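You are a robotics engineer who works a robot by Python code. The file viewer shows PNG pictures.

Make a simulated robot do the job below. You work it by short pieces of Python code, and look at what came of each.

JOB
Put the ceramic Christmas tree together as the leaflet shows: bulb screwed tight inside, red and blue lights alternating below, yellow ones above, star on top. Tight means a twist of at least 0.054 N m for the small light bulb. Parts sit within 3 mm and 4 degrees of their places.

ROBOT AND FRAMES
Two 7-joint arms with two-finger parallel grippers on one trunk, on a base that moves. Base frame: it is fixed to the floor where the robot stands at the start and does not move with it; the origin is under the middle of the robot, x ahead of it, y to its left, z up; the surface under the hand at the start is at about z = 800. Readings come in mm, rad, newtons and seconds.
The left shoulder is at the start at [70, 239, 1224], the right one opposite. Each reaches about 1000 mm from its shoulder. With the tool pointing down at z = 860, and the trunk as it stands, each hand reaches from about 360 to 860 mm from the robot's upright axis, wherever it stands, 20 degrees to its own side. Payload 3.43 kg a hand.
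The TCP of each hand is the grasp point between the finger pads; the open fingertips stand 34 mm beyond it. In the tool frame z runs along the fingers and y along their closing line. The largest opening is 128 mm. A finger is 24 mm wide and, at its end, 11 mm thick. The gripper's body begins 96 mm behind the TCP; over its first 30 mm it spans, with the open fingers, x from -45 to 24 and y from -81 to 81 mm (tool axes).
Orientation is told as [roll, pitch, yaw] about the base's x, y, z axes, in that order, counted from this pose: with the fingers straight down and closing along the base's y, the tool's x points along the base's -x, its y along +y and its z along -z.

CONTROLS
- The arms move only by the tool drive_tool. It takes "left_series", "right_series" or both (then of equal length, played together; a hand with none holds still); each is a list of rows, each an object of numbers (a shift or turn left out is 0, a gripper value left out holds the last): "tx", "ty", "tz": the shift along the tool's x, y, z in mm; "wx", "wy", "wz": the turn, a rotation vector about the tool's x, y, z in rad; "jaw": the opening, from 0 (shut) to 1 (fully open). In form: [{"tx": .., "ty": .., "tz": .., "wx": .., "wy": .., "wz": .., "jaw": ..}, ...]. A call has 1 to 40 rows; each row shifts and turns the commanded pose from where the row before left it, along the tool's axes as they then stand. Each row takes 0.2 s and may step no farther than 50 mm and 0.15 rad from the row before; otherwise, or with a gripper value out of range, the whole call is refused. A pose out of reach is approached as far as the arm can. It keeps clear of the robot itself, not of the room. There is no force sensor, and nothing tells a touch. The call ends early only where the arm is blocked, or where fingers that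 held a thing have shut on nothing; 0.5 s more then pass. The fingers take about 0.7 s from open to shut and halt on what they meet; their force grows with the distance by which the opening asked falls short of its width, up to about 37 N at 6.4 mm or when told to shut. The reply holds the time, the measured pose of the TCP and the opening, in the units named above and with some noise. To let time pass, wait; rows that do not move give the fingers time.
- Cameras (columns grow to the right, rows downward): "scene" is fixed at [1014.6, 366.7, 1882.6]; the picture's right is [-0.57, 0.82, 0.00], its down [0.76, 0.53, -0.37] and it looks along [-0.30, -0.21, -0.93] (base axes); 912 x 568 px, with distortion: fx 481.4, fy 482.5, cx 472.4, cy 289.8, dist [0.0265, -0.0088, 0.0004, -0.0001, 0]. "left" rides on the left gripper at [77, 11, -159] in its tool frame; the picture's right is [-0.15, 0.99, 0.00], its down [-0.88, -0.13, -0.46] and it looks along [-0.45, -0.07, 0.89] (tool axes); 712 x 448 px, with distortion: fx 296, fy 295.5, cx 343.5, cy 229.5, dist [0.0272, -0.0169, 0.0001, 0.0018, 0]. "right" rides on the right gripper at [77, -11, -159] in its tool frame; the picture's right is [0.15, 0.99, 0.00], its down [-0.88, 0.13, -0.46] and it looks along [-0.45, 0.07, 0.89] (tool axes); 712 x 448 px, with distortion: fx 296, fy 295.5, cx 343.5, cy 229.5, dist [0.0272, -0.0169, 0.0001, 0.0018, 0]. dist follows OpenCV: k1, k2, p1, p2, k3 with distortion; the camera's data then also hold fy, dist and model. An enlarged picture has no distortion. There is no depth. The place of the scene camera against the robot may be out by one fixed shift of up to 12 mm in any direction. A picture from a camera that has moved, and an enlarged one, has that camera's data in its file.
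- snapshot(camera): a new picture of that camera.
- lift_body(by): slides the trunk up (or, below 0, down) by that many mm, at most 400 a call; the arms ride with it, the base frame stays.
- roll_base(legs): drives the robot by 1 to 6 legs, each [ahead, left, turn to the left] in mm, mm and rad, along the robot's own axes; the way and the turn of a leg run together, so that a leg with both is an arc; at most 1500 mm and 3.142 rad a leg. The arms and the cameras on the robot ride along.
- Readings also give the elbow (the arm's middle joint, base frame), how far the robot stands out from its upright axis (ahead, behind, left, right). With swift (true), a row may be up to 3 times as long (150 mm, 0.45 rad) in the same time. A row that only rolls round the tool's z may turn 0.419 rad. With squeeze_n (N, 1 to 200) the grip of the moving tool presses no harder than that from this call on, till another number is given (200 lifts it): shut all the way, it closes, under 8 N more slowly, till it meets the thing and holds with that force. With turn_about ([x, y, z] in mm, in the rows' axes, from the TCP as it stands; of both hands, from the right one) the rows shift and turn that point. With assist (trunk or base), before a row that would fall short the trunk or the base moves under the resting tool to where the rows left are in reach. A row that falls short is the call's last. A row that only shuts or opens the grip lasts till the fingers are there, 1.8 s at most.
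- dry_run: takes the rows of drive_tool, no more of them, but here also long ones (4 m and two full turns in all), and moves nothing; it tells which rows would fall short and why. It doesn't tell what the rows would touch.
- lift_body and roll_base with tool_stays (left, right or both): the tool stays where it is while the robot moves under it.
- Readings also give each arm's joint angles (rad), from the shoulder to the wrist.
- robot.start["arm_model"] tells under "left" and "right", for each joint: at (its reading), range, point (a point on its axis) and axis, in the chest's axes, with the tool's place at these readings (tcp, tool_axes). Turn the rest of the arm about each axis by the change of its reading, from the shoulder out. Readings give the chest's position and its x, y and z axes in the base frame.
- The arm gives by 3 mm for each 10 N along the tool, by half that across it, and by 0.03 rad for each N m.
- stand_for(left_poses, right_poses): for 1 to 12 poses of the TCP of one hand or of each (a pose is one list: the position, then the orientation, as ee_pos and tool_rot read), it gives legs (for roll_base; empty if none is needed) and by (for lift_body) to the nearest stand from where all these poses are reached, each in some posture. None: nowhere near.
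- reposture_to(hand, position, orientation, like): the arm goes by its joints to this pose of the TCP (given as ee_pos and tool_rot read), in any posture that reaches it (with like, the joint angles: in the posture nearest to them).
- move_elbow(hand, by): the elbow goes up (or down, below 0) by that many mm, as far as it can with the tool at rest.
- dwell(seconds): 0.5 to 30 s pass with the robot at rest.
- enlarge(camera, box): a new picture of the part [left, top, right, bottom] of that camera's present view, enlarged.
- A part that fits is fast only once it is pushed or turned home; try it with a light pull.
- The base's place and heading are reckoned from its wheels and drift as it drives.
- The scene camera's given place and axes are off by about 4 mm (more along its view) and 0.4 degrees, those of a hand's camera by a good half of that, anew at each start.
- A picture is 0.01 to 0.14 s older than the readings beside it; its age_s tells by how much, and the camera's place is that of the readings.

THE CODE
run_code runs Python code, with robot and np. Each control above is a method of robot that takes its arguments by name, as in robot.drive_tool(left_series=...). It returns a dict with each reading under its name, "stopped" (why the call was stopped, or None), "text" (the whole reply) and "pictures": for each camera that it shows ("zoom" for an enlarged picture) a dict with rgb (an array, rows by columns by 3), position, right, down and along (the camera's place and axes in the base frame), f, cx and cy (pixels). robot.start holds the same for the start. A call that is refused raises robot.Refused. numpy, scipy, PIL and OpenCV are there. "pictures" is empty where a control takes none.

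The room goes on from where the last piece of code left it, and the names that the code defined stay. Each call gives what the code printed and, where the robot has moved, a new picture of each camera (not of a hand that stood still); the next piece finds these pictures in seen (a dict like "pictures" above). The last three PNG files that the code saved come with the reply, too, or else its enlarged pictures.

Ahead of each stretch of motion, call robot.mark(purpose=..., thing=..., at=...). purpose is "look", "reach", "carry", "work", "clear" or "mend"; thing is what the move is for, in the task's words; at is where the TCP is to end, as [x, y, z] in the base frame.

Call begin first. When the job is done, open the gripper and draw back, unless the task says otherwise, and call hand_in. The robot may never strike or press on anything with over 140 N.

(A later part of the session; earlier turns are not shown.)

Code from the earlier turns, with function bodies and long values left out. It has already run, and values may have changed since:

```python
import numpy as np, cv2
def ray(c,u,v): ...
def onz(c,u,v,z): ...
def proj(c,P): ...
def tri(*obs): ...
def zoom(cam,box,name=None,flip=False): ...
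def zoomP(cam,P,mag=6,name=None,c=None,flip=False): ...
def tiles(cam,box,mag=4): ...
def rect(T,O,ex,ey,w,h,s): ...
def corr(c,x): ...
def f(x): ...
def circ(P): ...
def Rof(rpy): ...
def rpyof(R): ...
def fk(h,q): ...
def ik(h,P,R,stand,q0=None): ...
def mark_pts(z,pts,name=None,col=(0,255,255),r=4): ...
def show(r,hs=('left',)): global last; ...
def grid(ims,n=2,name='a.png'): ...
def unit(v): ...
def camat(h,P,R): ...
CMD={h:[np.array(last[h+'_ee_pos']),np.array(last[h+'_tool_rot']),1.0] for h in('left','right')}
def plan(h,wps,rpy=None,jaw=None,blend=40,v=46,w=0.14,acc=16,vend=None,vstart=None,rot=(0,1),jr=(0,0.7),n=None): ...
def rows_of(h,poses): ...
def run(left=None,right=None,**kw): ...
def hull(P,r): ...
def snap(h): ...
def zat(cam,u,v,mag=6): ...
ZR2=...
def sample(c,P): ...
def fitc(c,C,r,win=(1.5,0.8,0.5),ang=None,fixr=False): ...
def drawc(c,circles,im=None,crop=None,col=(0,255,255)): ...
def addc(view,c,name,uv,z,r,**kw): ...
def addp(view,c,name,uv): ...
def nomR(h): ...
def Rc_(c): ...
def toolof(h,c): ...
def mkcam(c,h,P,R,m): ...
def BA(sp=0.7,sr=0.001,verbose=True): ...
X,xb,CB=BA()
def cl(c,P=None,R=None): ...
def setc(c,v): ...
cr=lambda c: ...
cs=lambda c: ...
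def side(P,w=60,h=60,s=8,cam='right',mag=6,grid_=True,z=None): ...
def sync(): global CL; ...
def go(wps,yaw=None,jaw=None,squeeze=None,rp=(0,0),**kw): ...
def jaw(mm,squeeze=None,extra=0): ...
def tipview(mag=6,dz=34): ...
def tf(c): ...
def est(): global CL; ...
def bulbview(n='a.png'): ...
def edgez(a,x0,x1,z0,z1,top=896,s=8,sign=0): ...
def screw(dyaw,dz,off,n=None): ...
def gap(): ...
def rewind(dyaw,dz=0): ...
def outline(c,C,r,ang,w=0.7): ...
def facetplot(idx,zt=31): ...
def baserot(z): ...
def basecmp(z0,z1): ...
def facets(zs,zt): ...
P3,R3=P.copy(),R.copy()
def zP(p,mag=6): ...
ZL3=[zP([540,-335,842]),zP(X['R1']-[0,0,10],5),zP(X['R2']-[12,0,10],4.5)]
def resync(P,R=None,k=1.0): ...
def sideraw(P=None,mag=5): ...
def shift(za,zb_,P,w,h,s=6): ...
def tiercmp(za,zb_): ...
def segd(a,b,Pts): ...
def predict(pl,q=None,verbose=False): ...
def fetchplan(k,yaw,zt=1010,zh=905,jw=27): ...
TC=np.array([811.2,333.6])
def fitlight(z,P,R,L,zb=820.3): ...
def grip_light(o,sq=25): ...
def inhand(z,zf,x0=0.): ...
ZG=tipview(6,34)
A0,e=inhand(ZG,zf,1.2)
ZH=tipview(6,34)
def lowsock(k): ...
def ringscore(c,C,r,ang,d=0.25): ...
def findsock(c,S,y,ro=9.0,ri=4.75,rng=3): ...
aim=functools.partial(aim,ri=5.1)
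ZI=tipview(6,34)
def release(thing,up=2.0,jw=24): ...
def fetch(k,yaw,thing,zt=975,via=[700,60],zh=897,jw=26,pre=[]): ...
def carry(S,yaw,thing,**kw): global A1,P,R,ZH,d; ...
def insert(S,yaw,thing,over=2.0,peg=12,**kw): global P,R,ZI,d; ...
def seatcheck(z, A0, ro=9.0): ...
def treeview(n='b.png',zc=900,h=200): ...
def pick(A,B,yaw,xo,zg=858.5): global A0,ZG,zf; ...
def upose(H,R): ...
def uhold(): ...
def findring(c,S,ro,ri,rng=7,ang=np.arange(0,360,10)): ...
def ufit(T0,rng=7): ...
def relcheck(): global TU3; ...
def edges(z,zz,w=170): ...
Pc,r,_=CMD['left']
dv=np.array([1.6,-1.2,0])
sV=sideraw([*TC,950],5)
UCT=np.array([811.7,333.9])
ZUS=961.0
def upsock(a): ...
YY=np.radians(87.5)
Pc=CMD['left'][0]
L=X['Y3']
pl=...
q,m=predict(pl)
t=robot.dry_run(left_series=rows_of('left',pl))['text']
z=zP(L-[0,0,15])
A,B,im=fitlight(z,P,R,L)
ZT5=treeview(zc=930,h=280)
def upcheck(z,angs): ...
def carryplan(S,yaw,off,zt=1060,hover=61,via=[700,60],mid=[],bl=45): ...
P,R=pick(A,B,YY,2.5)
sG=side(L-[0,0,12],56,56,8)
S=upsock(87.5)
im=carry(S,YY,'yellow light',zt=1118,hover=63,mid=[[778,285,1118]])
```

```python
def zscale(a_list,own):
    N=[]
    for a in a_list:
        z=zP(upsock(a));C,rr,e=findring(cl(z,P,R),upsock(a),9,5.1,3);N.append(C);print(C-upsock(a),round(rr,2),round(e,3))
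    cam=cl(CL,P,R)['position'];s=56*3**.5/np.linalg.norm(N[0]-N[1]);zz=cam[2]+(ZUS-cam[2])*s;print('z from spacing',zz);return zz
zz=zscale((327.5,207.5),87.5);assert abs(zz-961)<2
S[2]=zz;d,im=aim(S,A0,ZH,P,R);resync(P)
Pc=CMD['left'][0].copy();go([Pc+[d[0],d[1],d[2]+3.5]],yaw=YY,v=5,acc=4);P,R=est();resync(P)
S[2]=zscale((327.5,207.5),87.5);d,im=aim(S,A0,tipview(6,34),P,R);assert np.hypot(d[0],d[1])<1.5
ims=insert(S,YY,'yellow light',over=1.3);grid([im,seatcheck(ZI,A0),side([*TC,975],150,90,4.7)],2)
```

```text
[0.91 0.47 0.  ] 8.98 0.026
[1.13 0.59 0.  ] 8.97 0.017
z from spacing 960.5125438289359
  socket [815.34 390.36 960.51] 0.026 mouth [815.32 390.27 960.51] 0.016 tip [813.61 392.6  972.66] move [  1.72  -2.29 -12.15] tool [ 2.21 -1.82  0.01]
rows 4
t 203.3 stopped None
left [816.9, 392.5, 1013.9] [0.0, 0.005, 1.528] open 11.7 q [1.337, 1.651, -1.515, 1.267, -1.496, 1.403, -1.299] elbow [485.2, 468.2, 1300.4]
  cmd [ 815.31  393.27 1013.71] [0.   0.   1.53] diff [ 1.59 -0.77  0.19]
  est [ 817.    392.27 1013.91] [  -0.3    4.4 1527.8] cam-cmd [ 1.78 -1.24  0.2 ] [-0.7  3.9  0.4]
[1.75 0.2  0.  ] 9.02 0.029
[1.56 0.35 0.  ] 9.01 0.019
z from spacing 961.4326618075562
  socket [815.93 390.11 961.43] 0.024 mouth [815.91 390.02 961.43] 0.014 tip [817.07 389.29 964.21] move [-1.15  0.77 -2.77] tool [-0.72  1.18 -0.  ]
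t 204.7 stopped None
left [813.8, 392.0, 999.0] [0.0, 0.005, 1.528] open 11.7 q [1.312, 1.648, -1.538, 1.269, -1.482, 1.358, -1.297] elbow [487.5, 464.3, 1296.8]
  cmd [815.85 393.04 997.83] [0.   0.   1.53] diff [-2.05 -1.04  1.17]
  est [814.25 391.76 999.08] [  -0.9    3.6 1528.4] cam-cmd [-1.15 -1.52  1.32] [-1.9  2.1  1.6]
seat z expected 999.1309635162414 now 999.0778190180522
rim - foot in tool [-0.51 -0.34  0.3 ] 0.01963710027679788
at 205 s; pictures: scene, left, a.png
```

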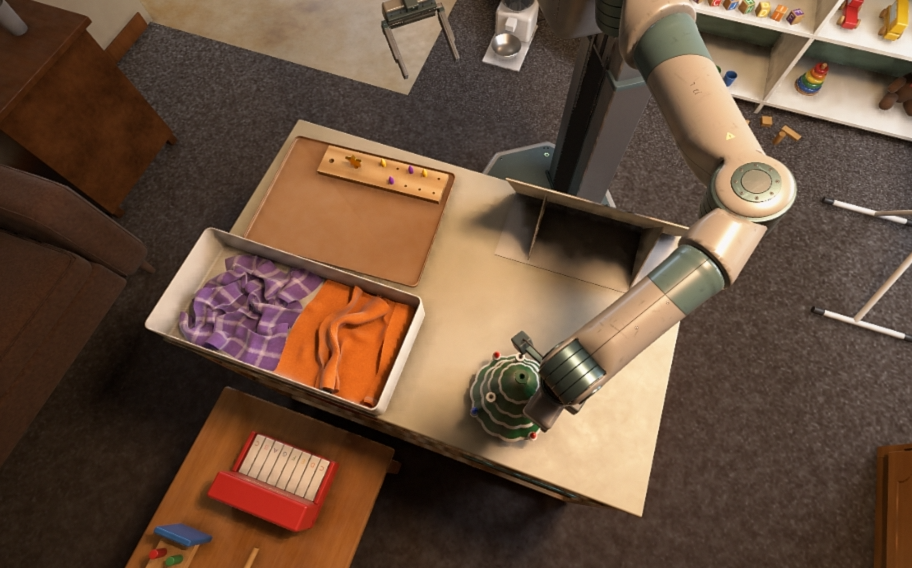

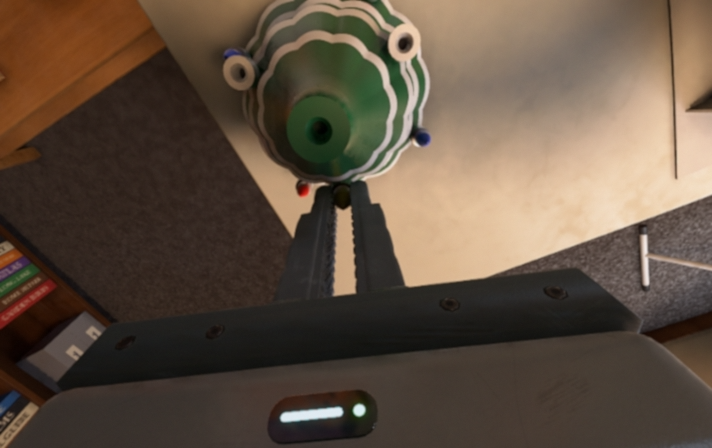

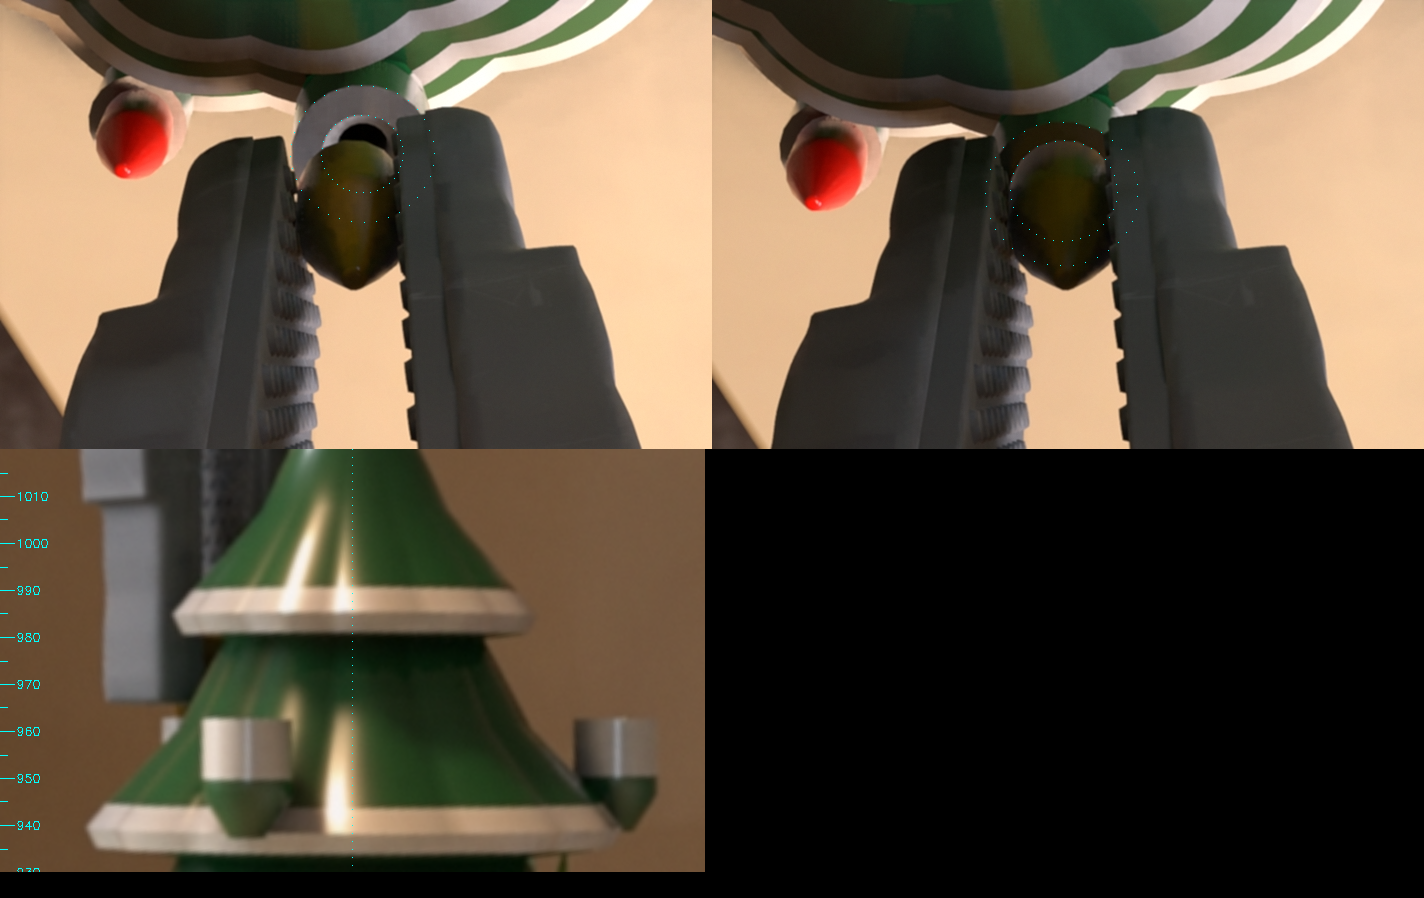

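```python
def fetch2(k,yaw,thing,wps,bl,zh=897,jw=25,rot=(0.2,0.9)):
    global P,R,L,A,B
    L=X[k];pl=plan('left',wps+[[L[0],L[1],965],[L[0],L[1],zh]],[0,0,yaw],jaw=jw,blend=bl+[55],rot=rot,jr=(0.2,0.8),vstart=(10,14))
    q,m=predict(pl+[(np.r_[L[:2],858],pl[-1][1],None)]);t=robot.dry_run(left_series=rows_of('left',pl))['text'];print(len(pl),t);assert t.startswith('every') and m>100
    robot.mark(purpose='reach',thing=thing,at=[L[0],L[1],858]);run(left=pl);P,R=est();resync(P)
release('yellow light',up=1.0);Pc=CMD['left'][0];YY=np.radians(27.5)
fetch2('Y2',YY,'yellow light',[[Pc[0],Pc[1],1098],[778,285,1098],[700,55,1030]],[35,40,130])
z=zP(L-[0,0,15]);A,B,im=fitlight(z,P,R,L);print(L)
grid([z,im],2);ZT6=treeview(zc=930,h=280);upcheck(ZT6,(327.5,87.5,207.5))
```

```text
t 205.3 stopped None
left [813.5, 392.0, 999.4] [0.0, 0.005, 1.528] open 24.4 q [1.312, 1.648, -1.536, 1.267, -1.482, 1.363, -1.299] elbow [487.5, 464.3, 1296.8]
  cmd [815.85 393.04 998.83] [0.   0.   1.53] diff [-2.35 -1.04  0.57]
  est [813.78 392.41 999.67] [   0.9    4.1 1526.8] cam-cmd [-1.78 -0.22  1.1 ] [ 1.7  3.2 -1.6]
predicted end [ 1.12  0.71 -1.63  2.09 -2.05  1.45 -0.53] elbow [ 609.  128. 1151.] least axis distance to leaflet 118
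22 every row is in reach
t 210.9 stopped None
left [458.3, -171.0, 897.6] [-0.001, -0.004, 0.48] open 24.4 q [1.19, 0.714, -1.602, 2.162, -1.972, 1.503, -0.49] elbow [617.1, 128.5, 1167.3]
  cmd [ 457.6  -168.63  897.  ] [0.   0.   0.48] diff [ 0.7  -2.37  0.6 ]
  est [ 458.75 -170.52  898.54] [ -1.   -4.4 480.3] cam-cmd [ 1.61 -1.4   2.48] [-1.  -4.8  0.7]
  light foot [ 458.68 -168.14  820.6 ] 0.019 shoulder [ 458.54 -168.13  832.3 ] 0.037
[ 457.6  -168.63  847.51]
top (array([ 811.44,  332.62, 1042.  ]), np.float64(12.054350627560147), 0.016509324264656584) sockets [array([-0.28, -0.99,  0.  ]), array([-0.79, -1.33,  0.  ]), array([-0.28, -1.65,  0.  ])]
at 211 s; pictures: scene, left, a.png, b.png
```

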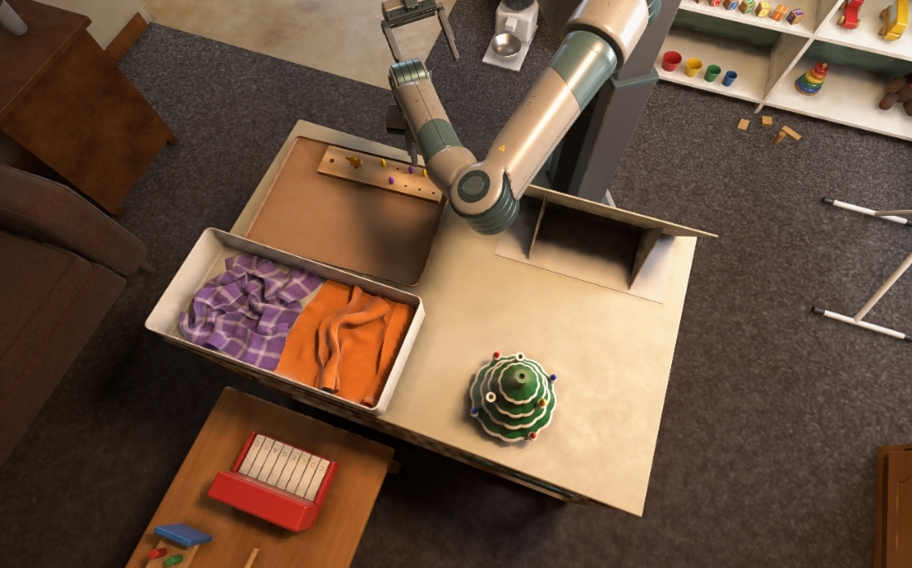

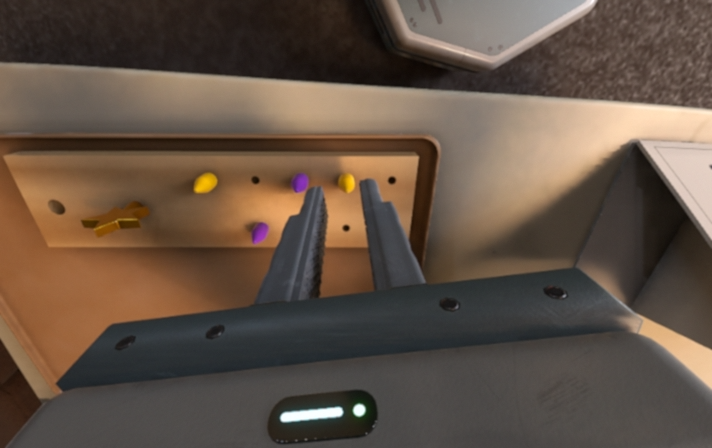

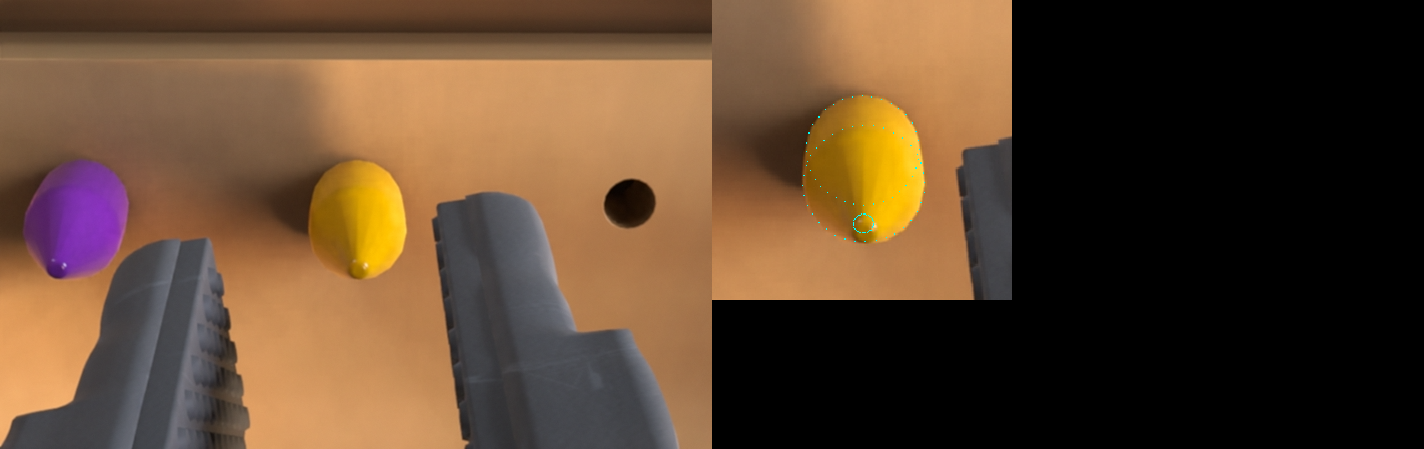

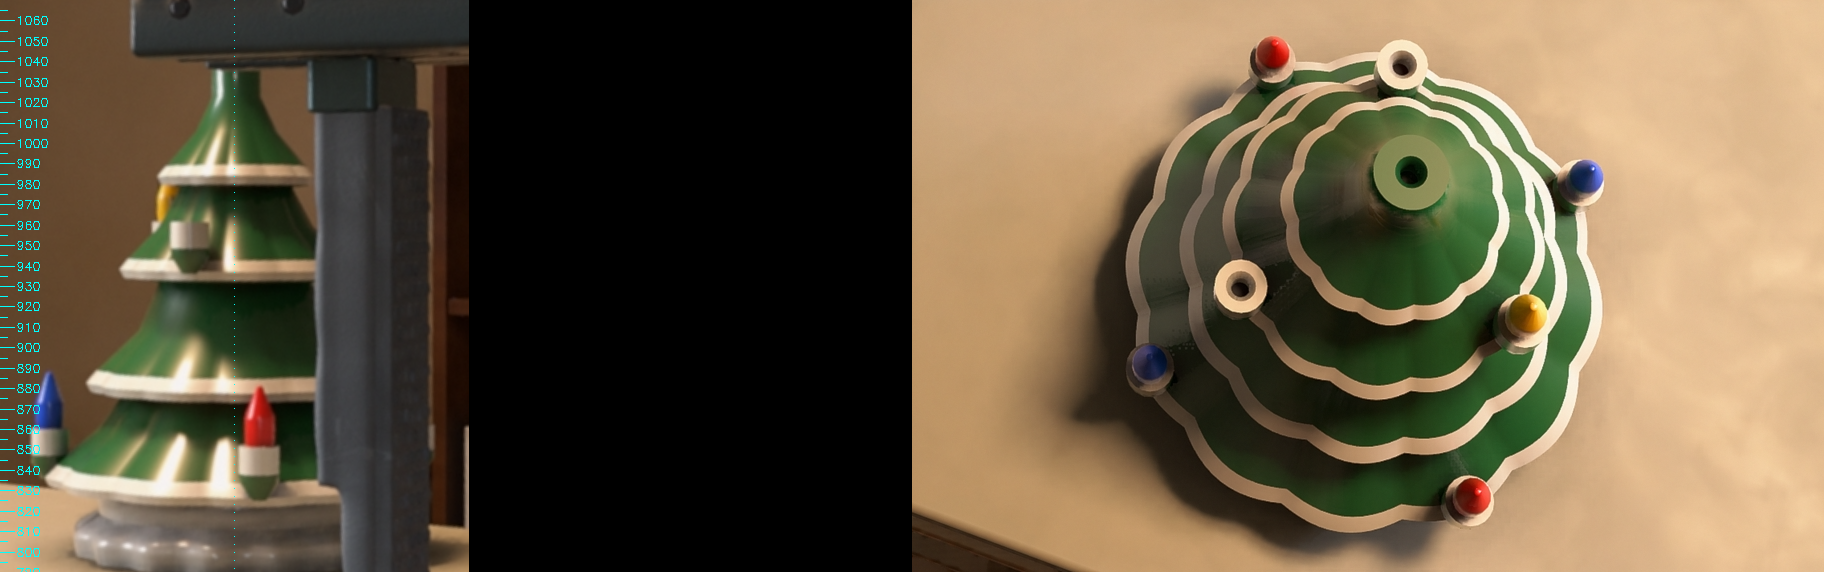

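```python
UCT=np.array([812.0,333.5])
P,R=pick(A,B,YY,-2.5);sG=side(L-[0,0,12],56,56,8)
S=upsock(207.8);im=carry(S,YY,'yellow light',zt=1062,hover=60,via=[700,55])
S[2]=zscale((327.8,207.8),0) if 0 else S[2]
grid([drawc(tf(ZG),[(A0,6.3)]),sG,im,side(S+[0,0,15],70,70,6.4)],2)
```

```text
t 214.3 stopped None
left [455.7, -167.2, 858.7] [-0.003, -0.004, 0.48] open 11.6 q [1.126, 0.707, -1.632, 2.117, -2.053, 1.456, -0.508] elbow [608.0, 129.1, 1147.2]
  cmd [ 456.39 -169.29  858.5 ] [0.   0.   0.48] diff [-0.69  2.09  0.2 ]
  est [ 456.   -167.48  859.16] [ -3.2  -2.6 479.5] cam-cmd [-0.08  1.53  1.13] [-3.4 -1.1 -0.9]
in hand [-1.54 -0.1  38.27] 0.026324613379486918
predicted end [ 1.34  1.69 -1.51  1.61 -1.55  1.41 -2.04] elbow [ 472.  475. 1310.] least axis distance to leaflet 122
20 every row is in reach
t 219.7 stopped None
left [759.7, 306.5, 1019.7] [0.0, -0.002, 0.48] open 11.6 q [1.33, 1.7, -1.487, 1.634, -1.552, 1.41, -2.025] elbow [468.3, 478.8, 1303.3]
  cmd [ 761.05  306.76 1021.  ] [0.   0.   0.48] diff [-1.35 -0.26 -1.3 ]
  est [ 760.71  306.32 1019.9 ] [ -0.3  -2.2 479. ] cam-cmd [ 0.67 -0.63 -0.91] [-0.7 -2.4 -1.9]
in hand [-1.53 -0.11 38.27] 0.029468260640710932
  socket [762.75 307.14 961.  ] 0.019 mouth [762.67 307.09 961.  ] 0.014 tip [762.23 306.97 969.63] move [ 0.48  0.15 -8.63] tool [-0.49 -0.09  0.  ]
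at 220 s; pictures: scene, left, a.png
```

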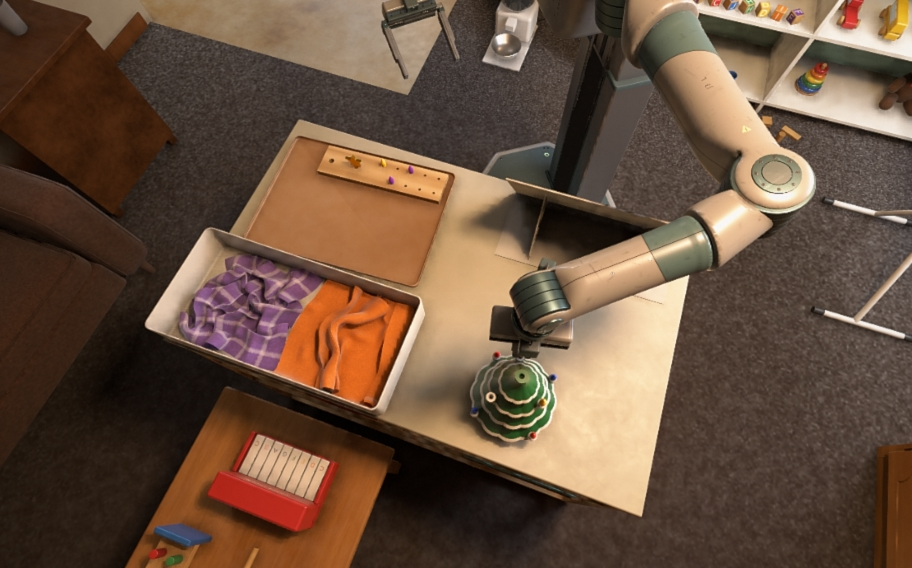

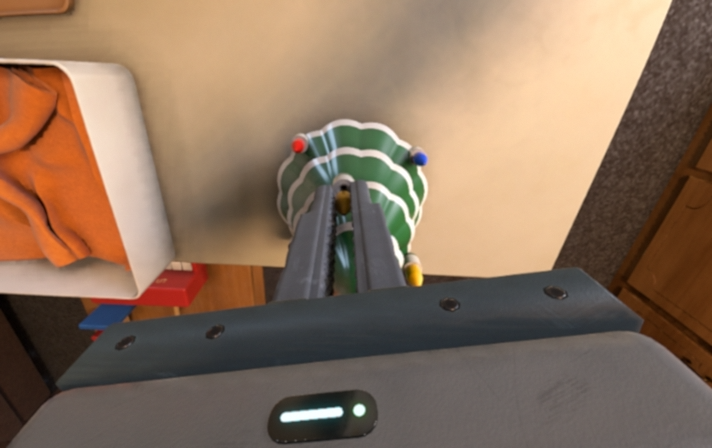

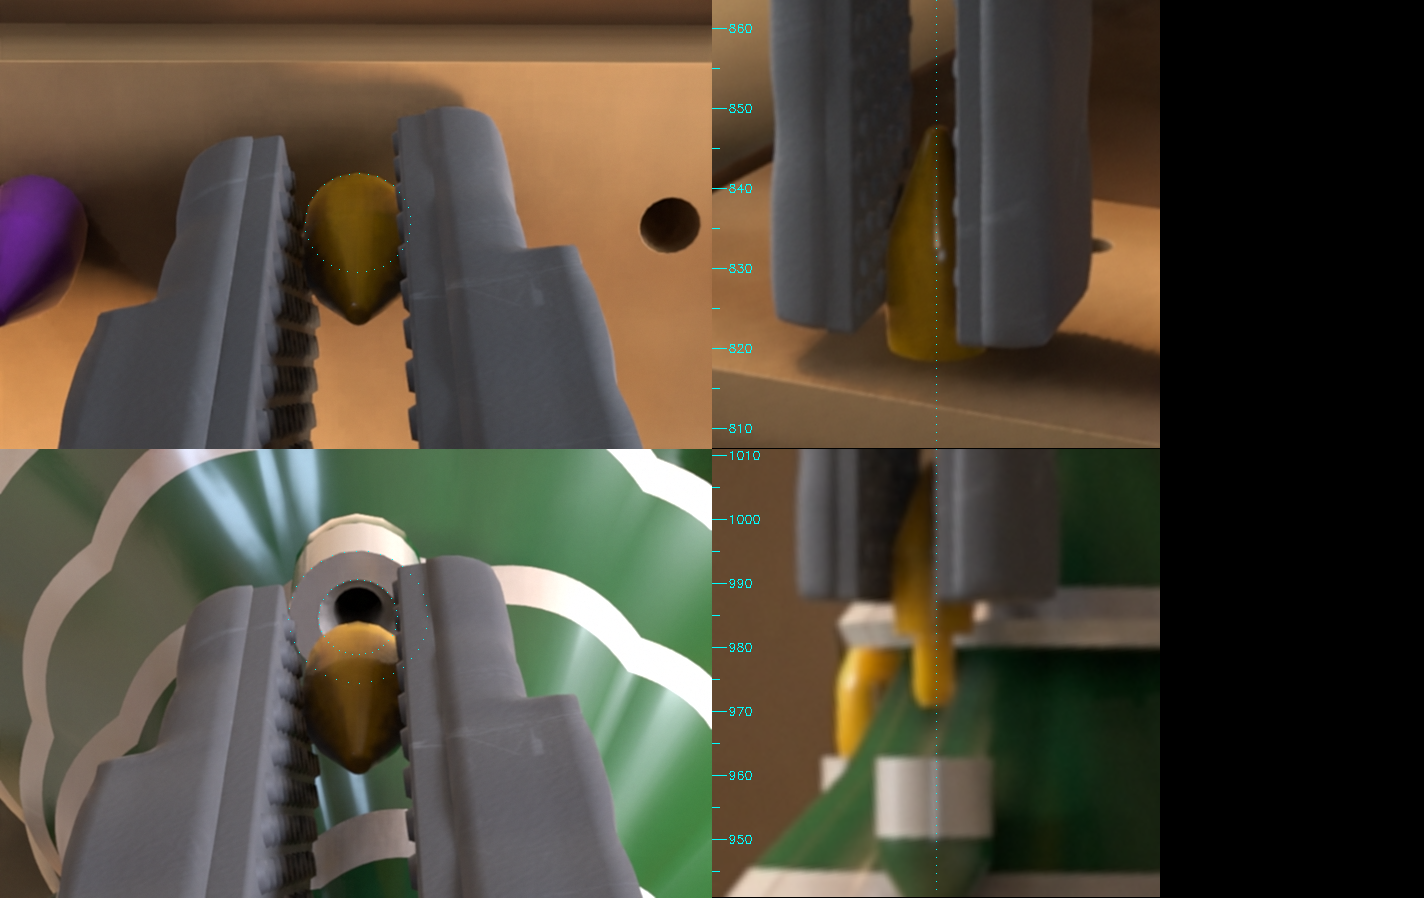

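```python
d[:2]*=0.6;d[2]=-8.1
ims=insert(S,YY,'yellow light',over=1.3);grid([seatcheck(ZI,A0),side(S+[0,0,10],56,56,8)],2);upcheck(zat('scene',514,397,5.5),(327.5,87.5))
```

```text
t 221.3 stopped None
left [760.5, 307.2, 998.7] [-0.001, -0.005, 0.48] open 11.6 q [1.3, 1.691, -1.515, 1.621, -1.552, 1.353, -2.026] elbow [472.6, 477.7, 1306.1]
  cmd [760.99 306.41 998.5 ] [0.   0.   0.48] diff [-0.49  0.79  0.2 ]
  est [761.58 306.84 999.85] [ -1.3  -5.6 480.3] cam-cmd [1.67 0.07 2.51] [-1.6 -6.2  0.7]
seat z expected 999.7955585316369 now 999.8512463926817
rim - foot in tool [0.33 0.15 0.3 ] 0.017582393775747107
top (array([ 811.37,  332.55, 1042.  ]), np.float64(12.060818107218354), 0.015749863493899043) sockets [array([-0.48, -0.53,  0.  ]), array([-1.21, -0.94,  0.  ])]
at 221 s; pictures: scene, left, a.png
```

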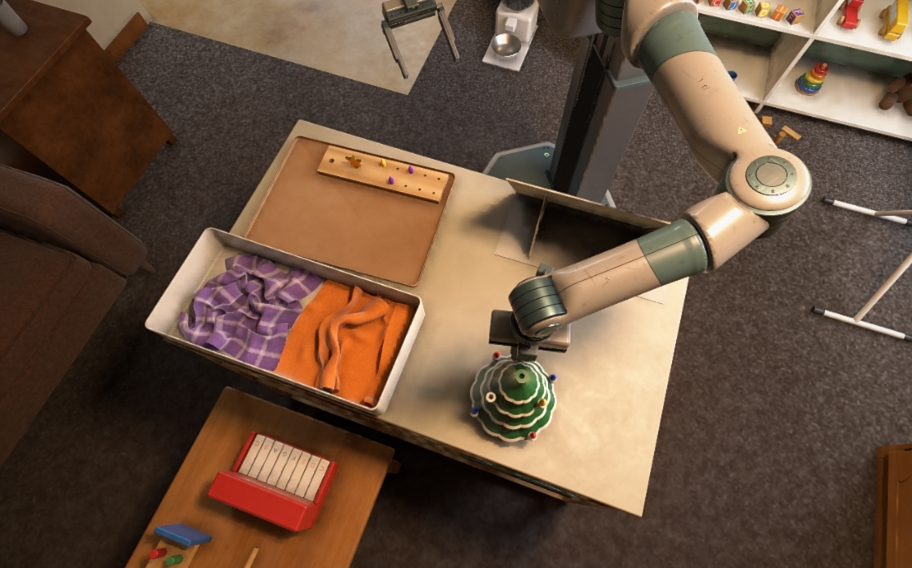

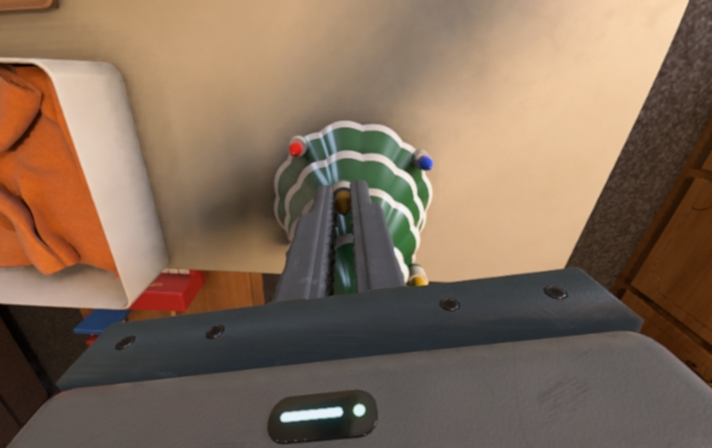

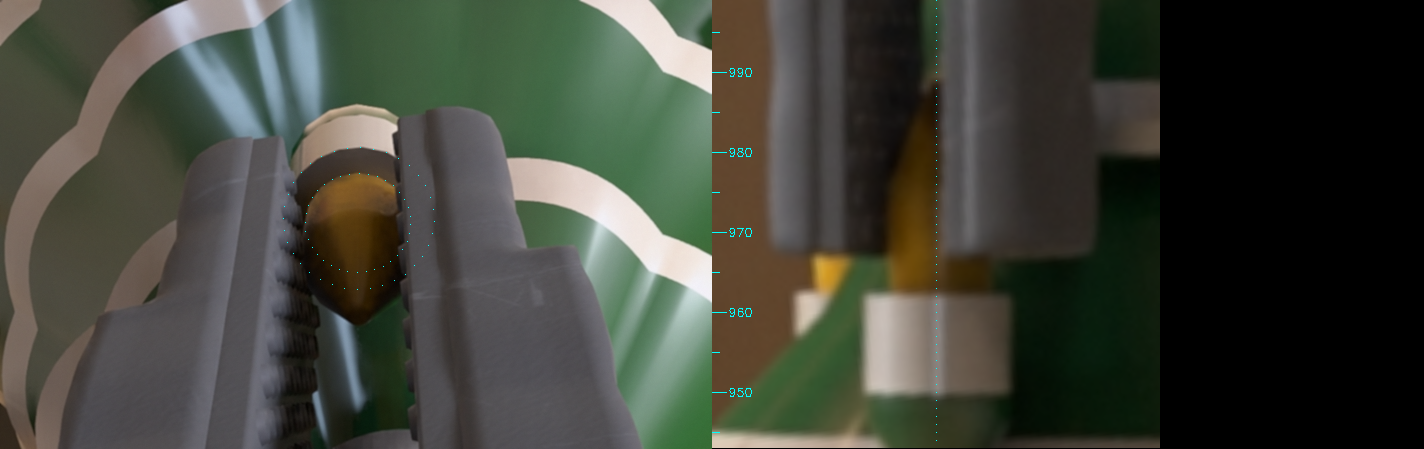

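```python
release('yellow light',up=1.0);Pc=CMD['left'][0];YY=np.radians(147.8)
fetch2('Y1',YY,'yellow light',[[Pc[0],Pc[1],1062],[695,55,1025]],[24,130],rot=(0.15,0.9))
z=zP(L-[0,0,15]);A,B,im=fitlight(z,P,R,L);print(L)
ZST=zP([544,-340,845],4);PST=(P.copy(),R.copy())
grid([z,im,ZST],2);ZT7=treeview(zc=930,h=280);upcheck(ZT7,(327.5,87.5,207.5))
```

```text
t 222.3 stopped None
left [760.9, 306.7, 998.3] [0.0, 0.0, 0.482] open 23.8 q [1.299, 1.691, -1.517, 1.623, -1.552, 1.349, -2.026] elbow [472.6, 477.7, 1306.1]
  cmd [760.99 306.41 999.5 ] [0.   0.   0.48] diff [-0.09  0.29 -1.2 ]
  est [761.32 306.48 998.19] [ -0.8   0.2 481.2] cam-cmd [ 0.74 -0.14 -1.41] [-1.7  0.4  0.5]
predicted end [ 1.13  0.5  -1.53  1.75 -1.98  1.47  1.4 ] elbow [ 593.   43. 1139.] least axis distance to leaflet 111
23 every row is in reach
t 228.0 stopped None
left [493.7, -275.9, 898.6] [-0.002, 0.007, 2.576] open 23.8 q [1.18, 0.52, -1.504, 1.824, -1.941, 1.529, 1.438] elbow [601.5, 42.7, 1155.1]
  cmd [ 494.02 -276.89  897.  ] [0.   0.   2.58] diff [-0.32  0.99  1.6 ]
  est [ 493.46 -275.79  899.52] [  -2.3    6.  2575.6] cam-cmd [-0.79  1.22  3.45] [-2.7  5.  -4.3]
  light foot [ 494.53 -275.58  820.6 ] 0.047 shoulder [ 494.47 -275.48  832.3 ] 0.064
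[ 494.02 -276.89  847.6 ]
top (array([ 811.51,  332.61, 1042.  ]), np.float64(12.05375003209816), 0.01733989396471787) sockets [array([-0.44, -0.51,  0.  ]), array([-1.17, -0.92,  0.  ]), array([-0.49, -1.32,  0.  ])]
at 228 s; pictures: scene, left, a.png, b.png
```

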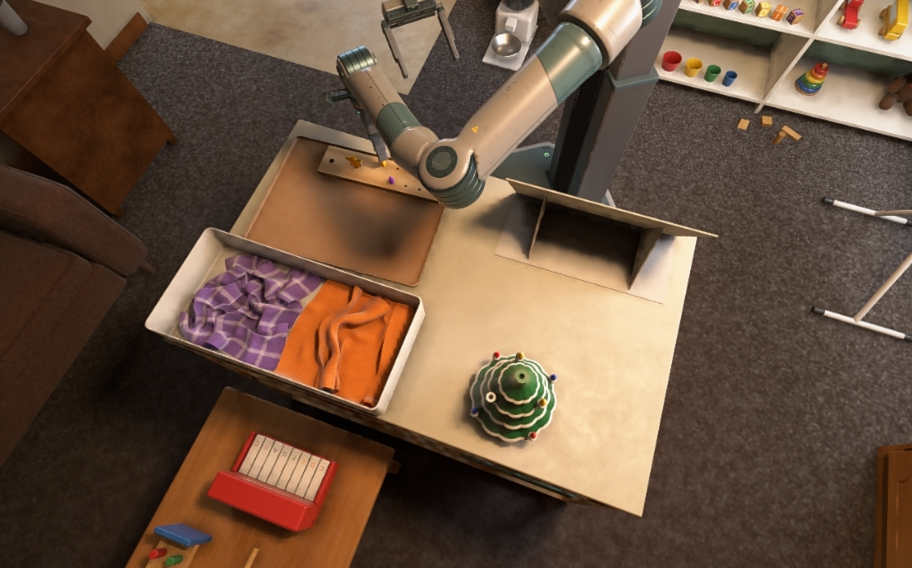

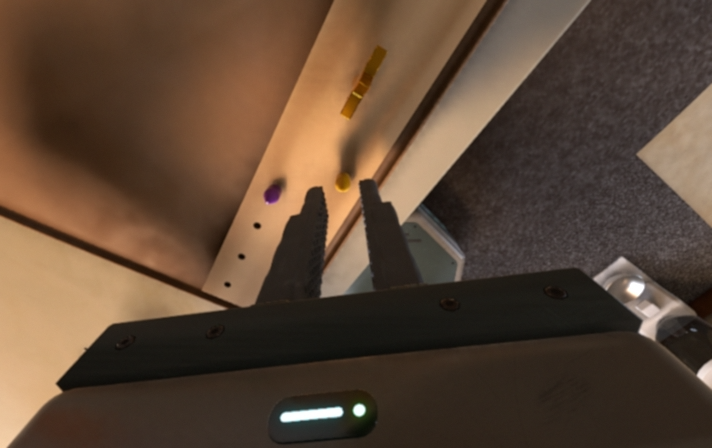

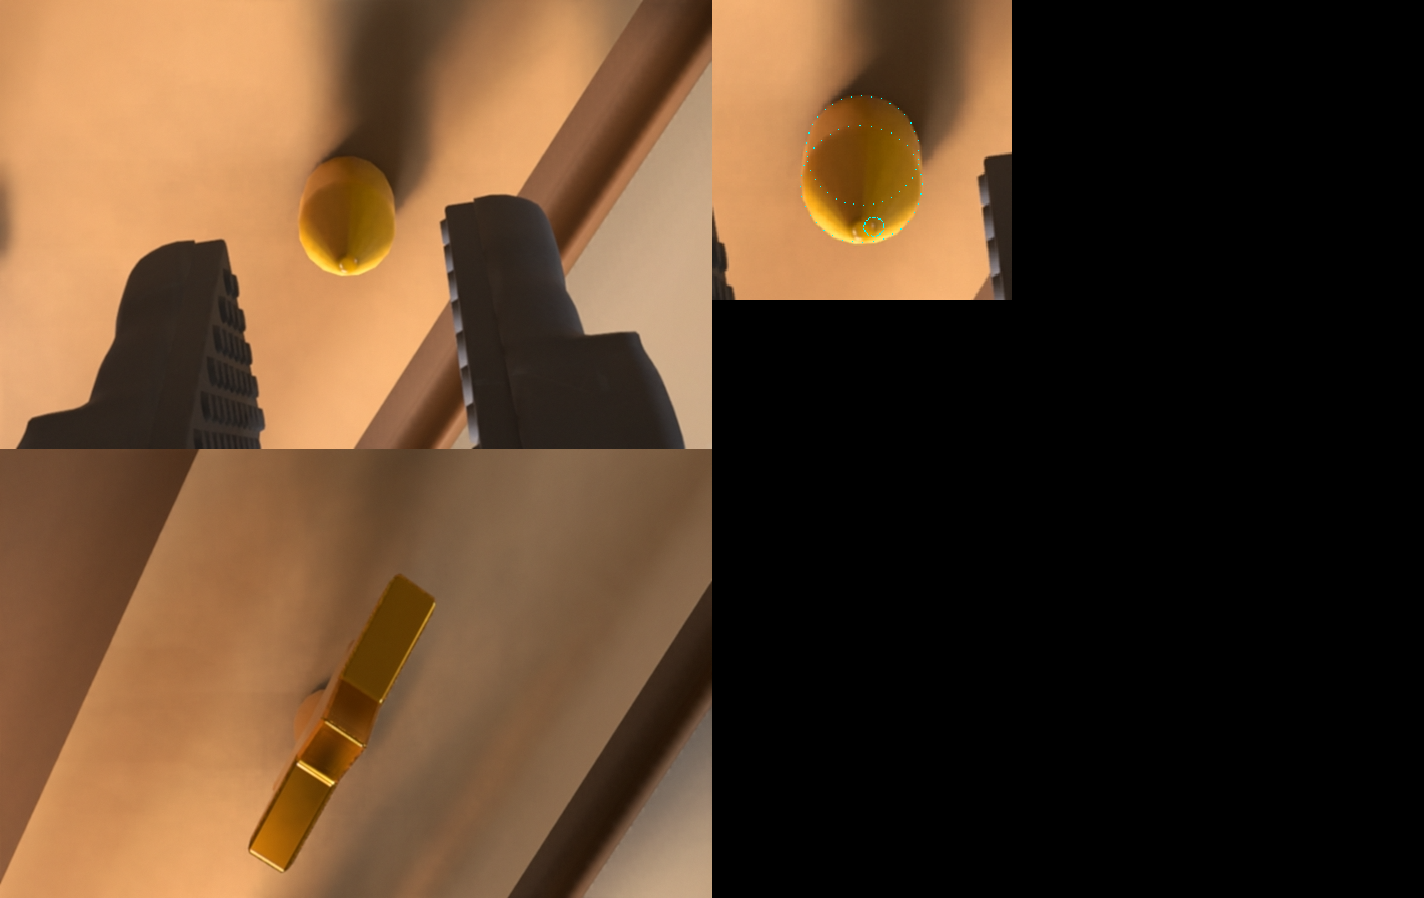

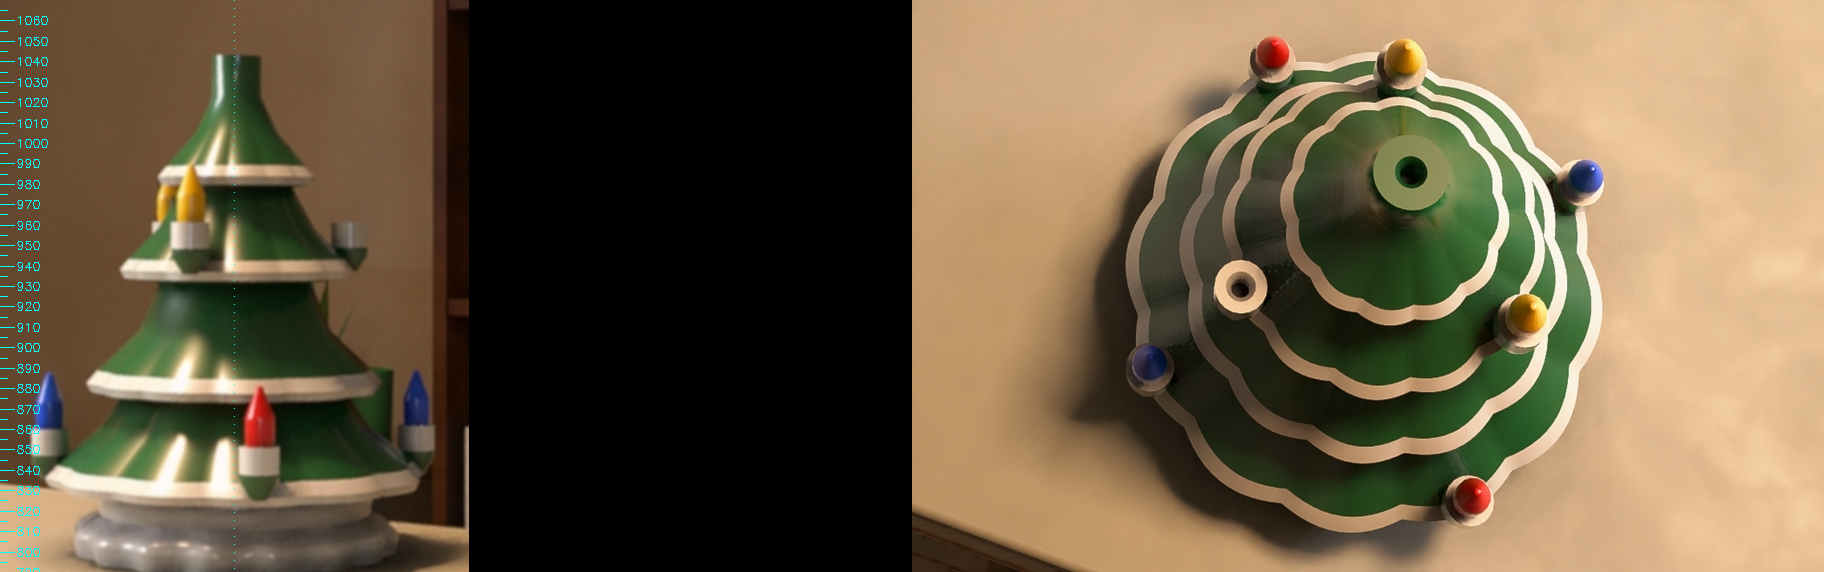

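```python
P,R=pick(A,B,YY,-2.5);sG=side(L-[0,0,12],56,56,8)
S=upsock(327.9);im=carry(S,YY,'yellow light',zt=1062,hover=60,via=[715,50])
grid([drawc(tf(ZG),[(A0,6.3)]),sG,im,side(S+[0,0,15],70,70,6.4)],2)
```

```text
t 230.7 stopped None
left [496.6, -279.1, 857.4] [0.0, -0.001, 2.582] open 11.3 q [1.127, 0.504, -1.525, 1.754, -1.988, 1.475, 1.405] elbow [593.6, 42.1, 1135.2]
  cmd [ 496.61 -276.86  858.5 ] [0.   0.   2.58] diff [-0.01 -2.24 -1.1 ]
  est [ 496.31 -278.77  858.29] [   0.2   -0.4 2581.6] cam-cmd [-0.59 -1.57  0.68] [0.3 0.3 1.7]
in hand [-2.64 -0.08 37.62] 0.02735625838284976
predicted end [ 1.27  1.45 -1.35  1.17 -1.57  1.48 -0.15] elbow [ 541.  407. 1286.] least axis distance to leaflet 114
22 every row is in reach
t 236.3 stopped None
left [860.0, 302.7, 1018.2] [0.001, -0.001, 2.582] open 11.2 q [1.192, 1.468, -1.276, 1.192, -1.574, 1.477, -0.14] elbow [536.1, 413.8, 1283.6]
  cmd [ 861.63  302.27 1021.  ] [0.   0.   2.58] diff [-1.63  0.43 -2.8 ]
  est [ 860.46  303.24 1019.21] [   1.7   -0.1 2580.5] cam-cmd [-0.71  1.51 -0.78] [ 2.5  0.7 -0.6]
in hand [-2.6   0.   37.62] 0.03348890372250422
  socket [859.35 303.5  961.  ] 0.019 mouth [859.29 303.44 961.  ] 0.082 tip [858.22 304.64 969.59] move [ 1.1  -1.17 -8.59] tool [1.55 0.41 0.  ]
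at 236 s; pictures: scene, left, a.png
```

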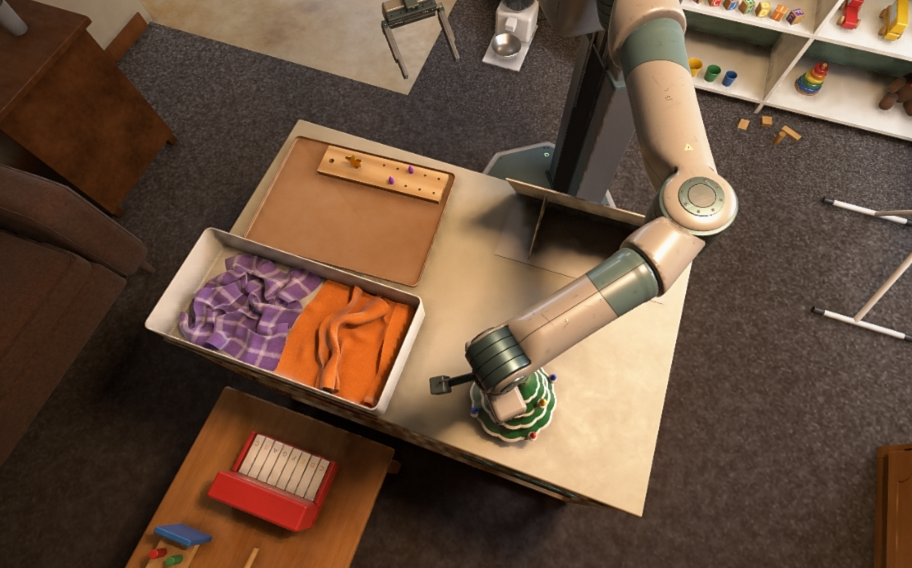

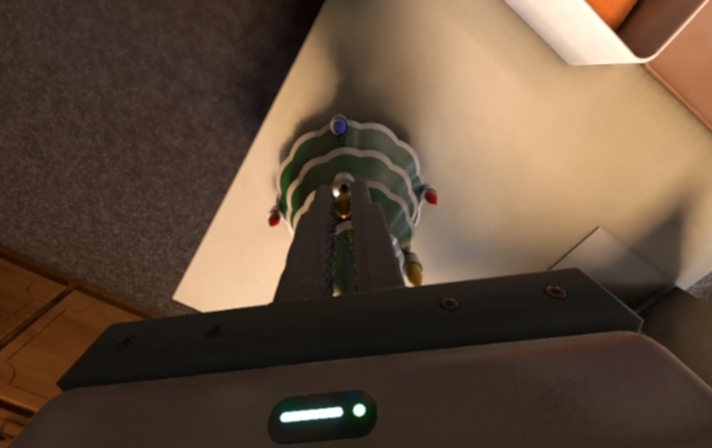

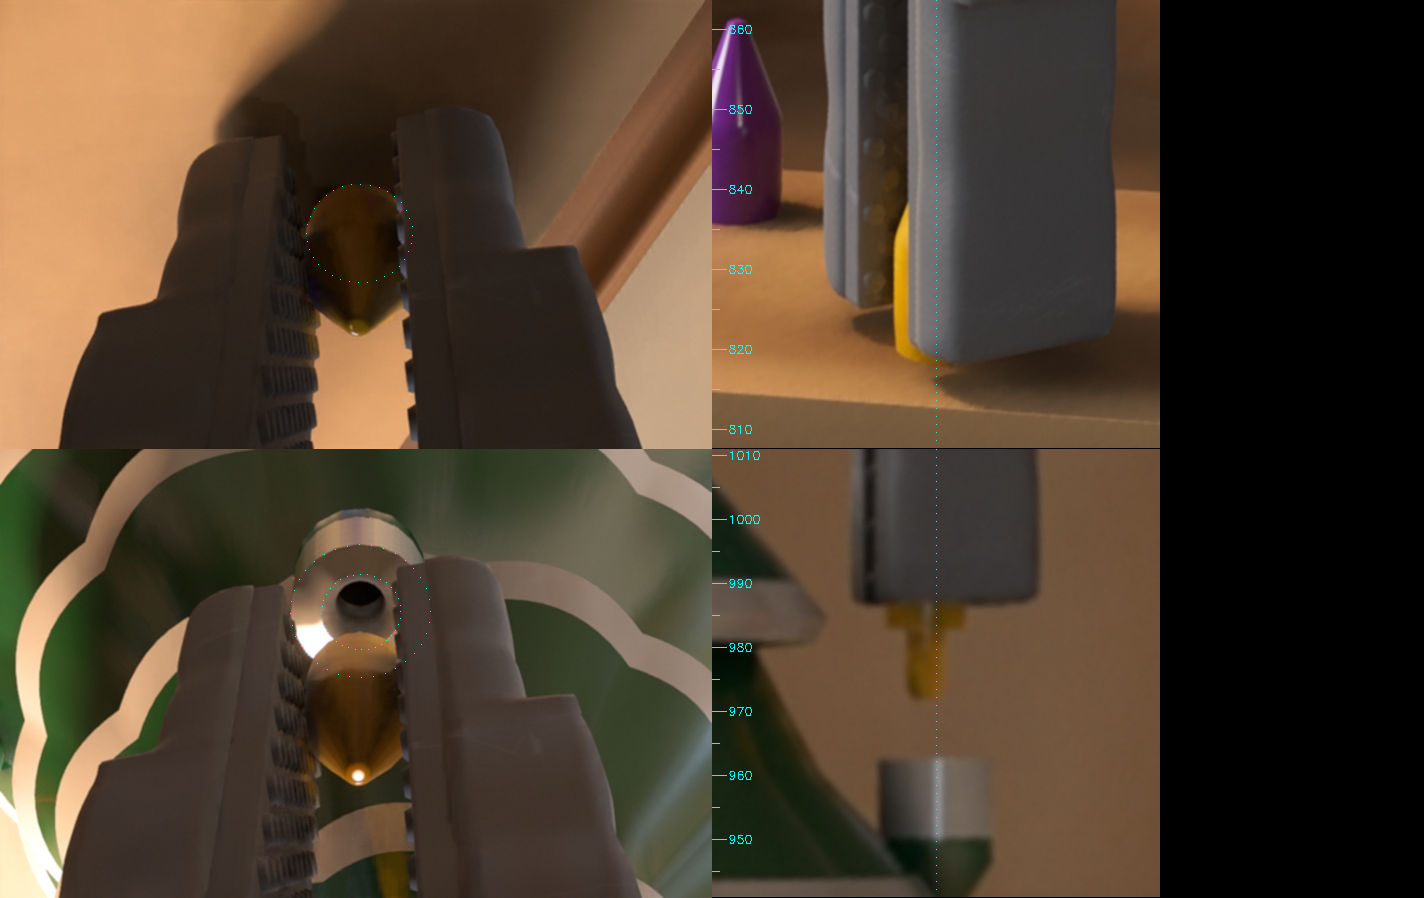

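```python
resync(P);Pc=CMD['left'][0].copy();go([Pc+[0.8*d[0],0.8*d[1],-6]],yaw=YY,v=5,acc=4);P,R=est();resync(P)
d,im=aim(S,A0,tipview(6,34),P,R);sa=side(S+[0,0,10],56,56,8);assert np.hypot(d[0],d[1])<1.5;d[:2]*=0.6
ims=insert(S,YY,'yellow light',over=1.5);grid([im,sa,seatcheck(ZI,A0),side(S+[0,0,10],56,56,8)],2)
# the star, from the pictures taken on the way
cA=cl(ZST,*PST);cB=cl(ZL3[0],P3,R3);cC=cr(ZR2['star'])
ptsS={'armA_near':[(cA,437,599-449),(cB,338,89),(cC,181,229)],'armA_far':[(cA,399,573-449),(cB,295,127)],'armB_near':[(cA,286,872-449),(cB,488,346),(cC,528,345)],'armB_far':[(cA,248,851-449),(cB,447,380)],'top_near':[(cA,364,745-449),(cB,473,219),(cC,353,386)],'top_far':[(cA,325,719-449),(cB,429,257)]}
SP={}
for k,v in ptsS.items(): SP[k],e=tri(*v);print(k,SP[k],e)
v=(SP['armB_near']+SP['armB_far']-SP['armA_near']-SP['armA_far'])/2;print(np.degrees(np.arctan2(v[1],v[0])),np.mean(list(SP.values()),0))
```

```text
rows 3
t 237.1 stopped None
left [861.8, 302.0, 1012.4] [0.003, -0.001, 2.581] open 11.2 q [1.183, 1.463, -1.279, 1.187, -1.571, 1.466, -0.14] elbow [539.2, 411.5, 1282.2]
  cmd [ 861.34  302.3  1013.21] [0.   0.   2.58] diff [ 0.46 -0.3  -0.81]
  est [ 861.59  302.02 1013.85] [   2.6   -1.3 2580.5] cam-cmd [ 0.04 -0.26  2.09] [ 2.2 -1.6  0.5]
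  socket [859.38 304.22 961.  ] 0.019 mouth [859.46 304.27 961.  ] 0.04 tip [859.27 303.42 964.24] move [ 0.15  0.82 -3.24] tool [-0.31 -0.78 -0.  ]
t 238.5 stopped None
left [861.3, 303.7, 998.9] [0.003, 0.0, 2.581] open 11.2 q [1.154, 1.457, -1.29, 1.18, -1.56, 1.426, -0.143] elbow [540.8, 410.4, 1278.8]
  cmd [861.68 302.52 997.11] [0.   0.   2.58] diff [-0.38  1.18  1.79]
  est [861.73 302.82 999.13] [   2.6    1.5 2580.7] cam-cmd [ 0.49 -0.58  2.24] [2.2 2.9 0.8]
seat z expected 998.6124520553441 now 999.1258316523454
rim - foot in tool [ 0.32 -0.23  0.3 ] 0.022602026017882082
armA_near [ 543.89 -355.05  853.  ] [0.41, 0.27, 0.66]
armA_far [ 550.06 -352.54  852.48] [0.01, 0.01]
armB_near [ 529.84 -313.06  853.04] [0.64, 0.24, 0.64]
armB_far [ 535.73 -310.11  851.46] [0.21, 0.21]
top_near [ 536.98 -333.96  869.28] [0.62, 0.12, 0.62]
top_far [ 542.9  -331.43  868.26] [0.06, 0.06]
108.58323196041934 [ 539.9  -332.69  857.92]
at 238 s; pictures: scene, left, a.png
```

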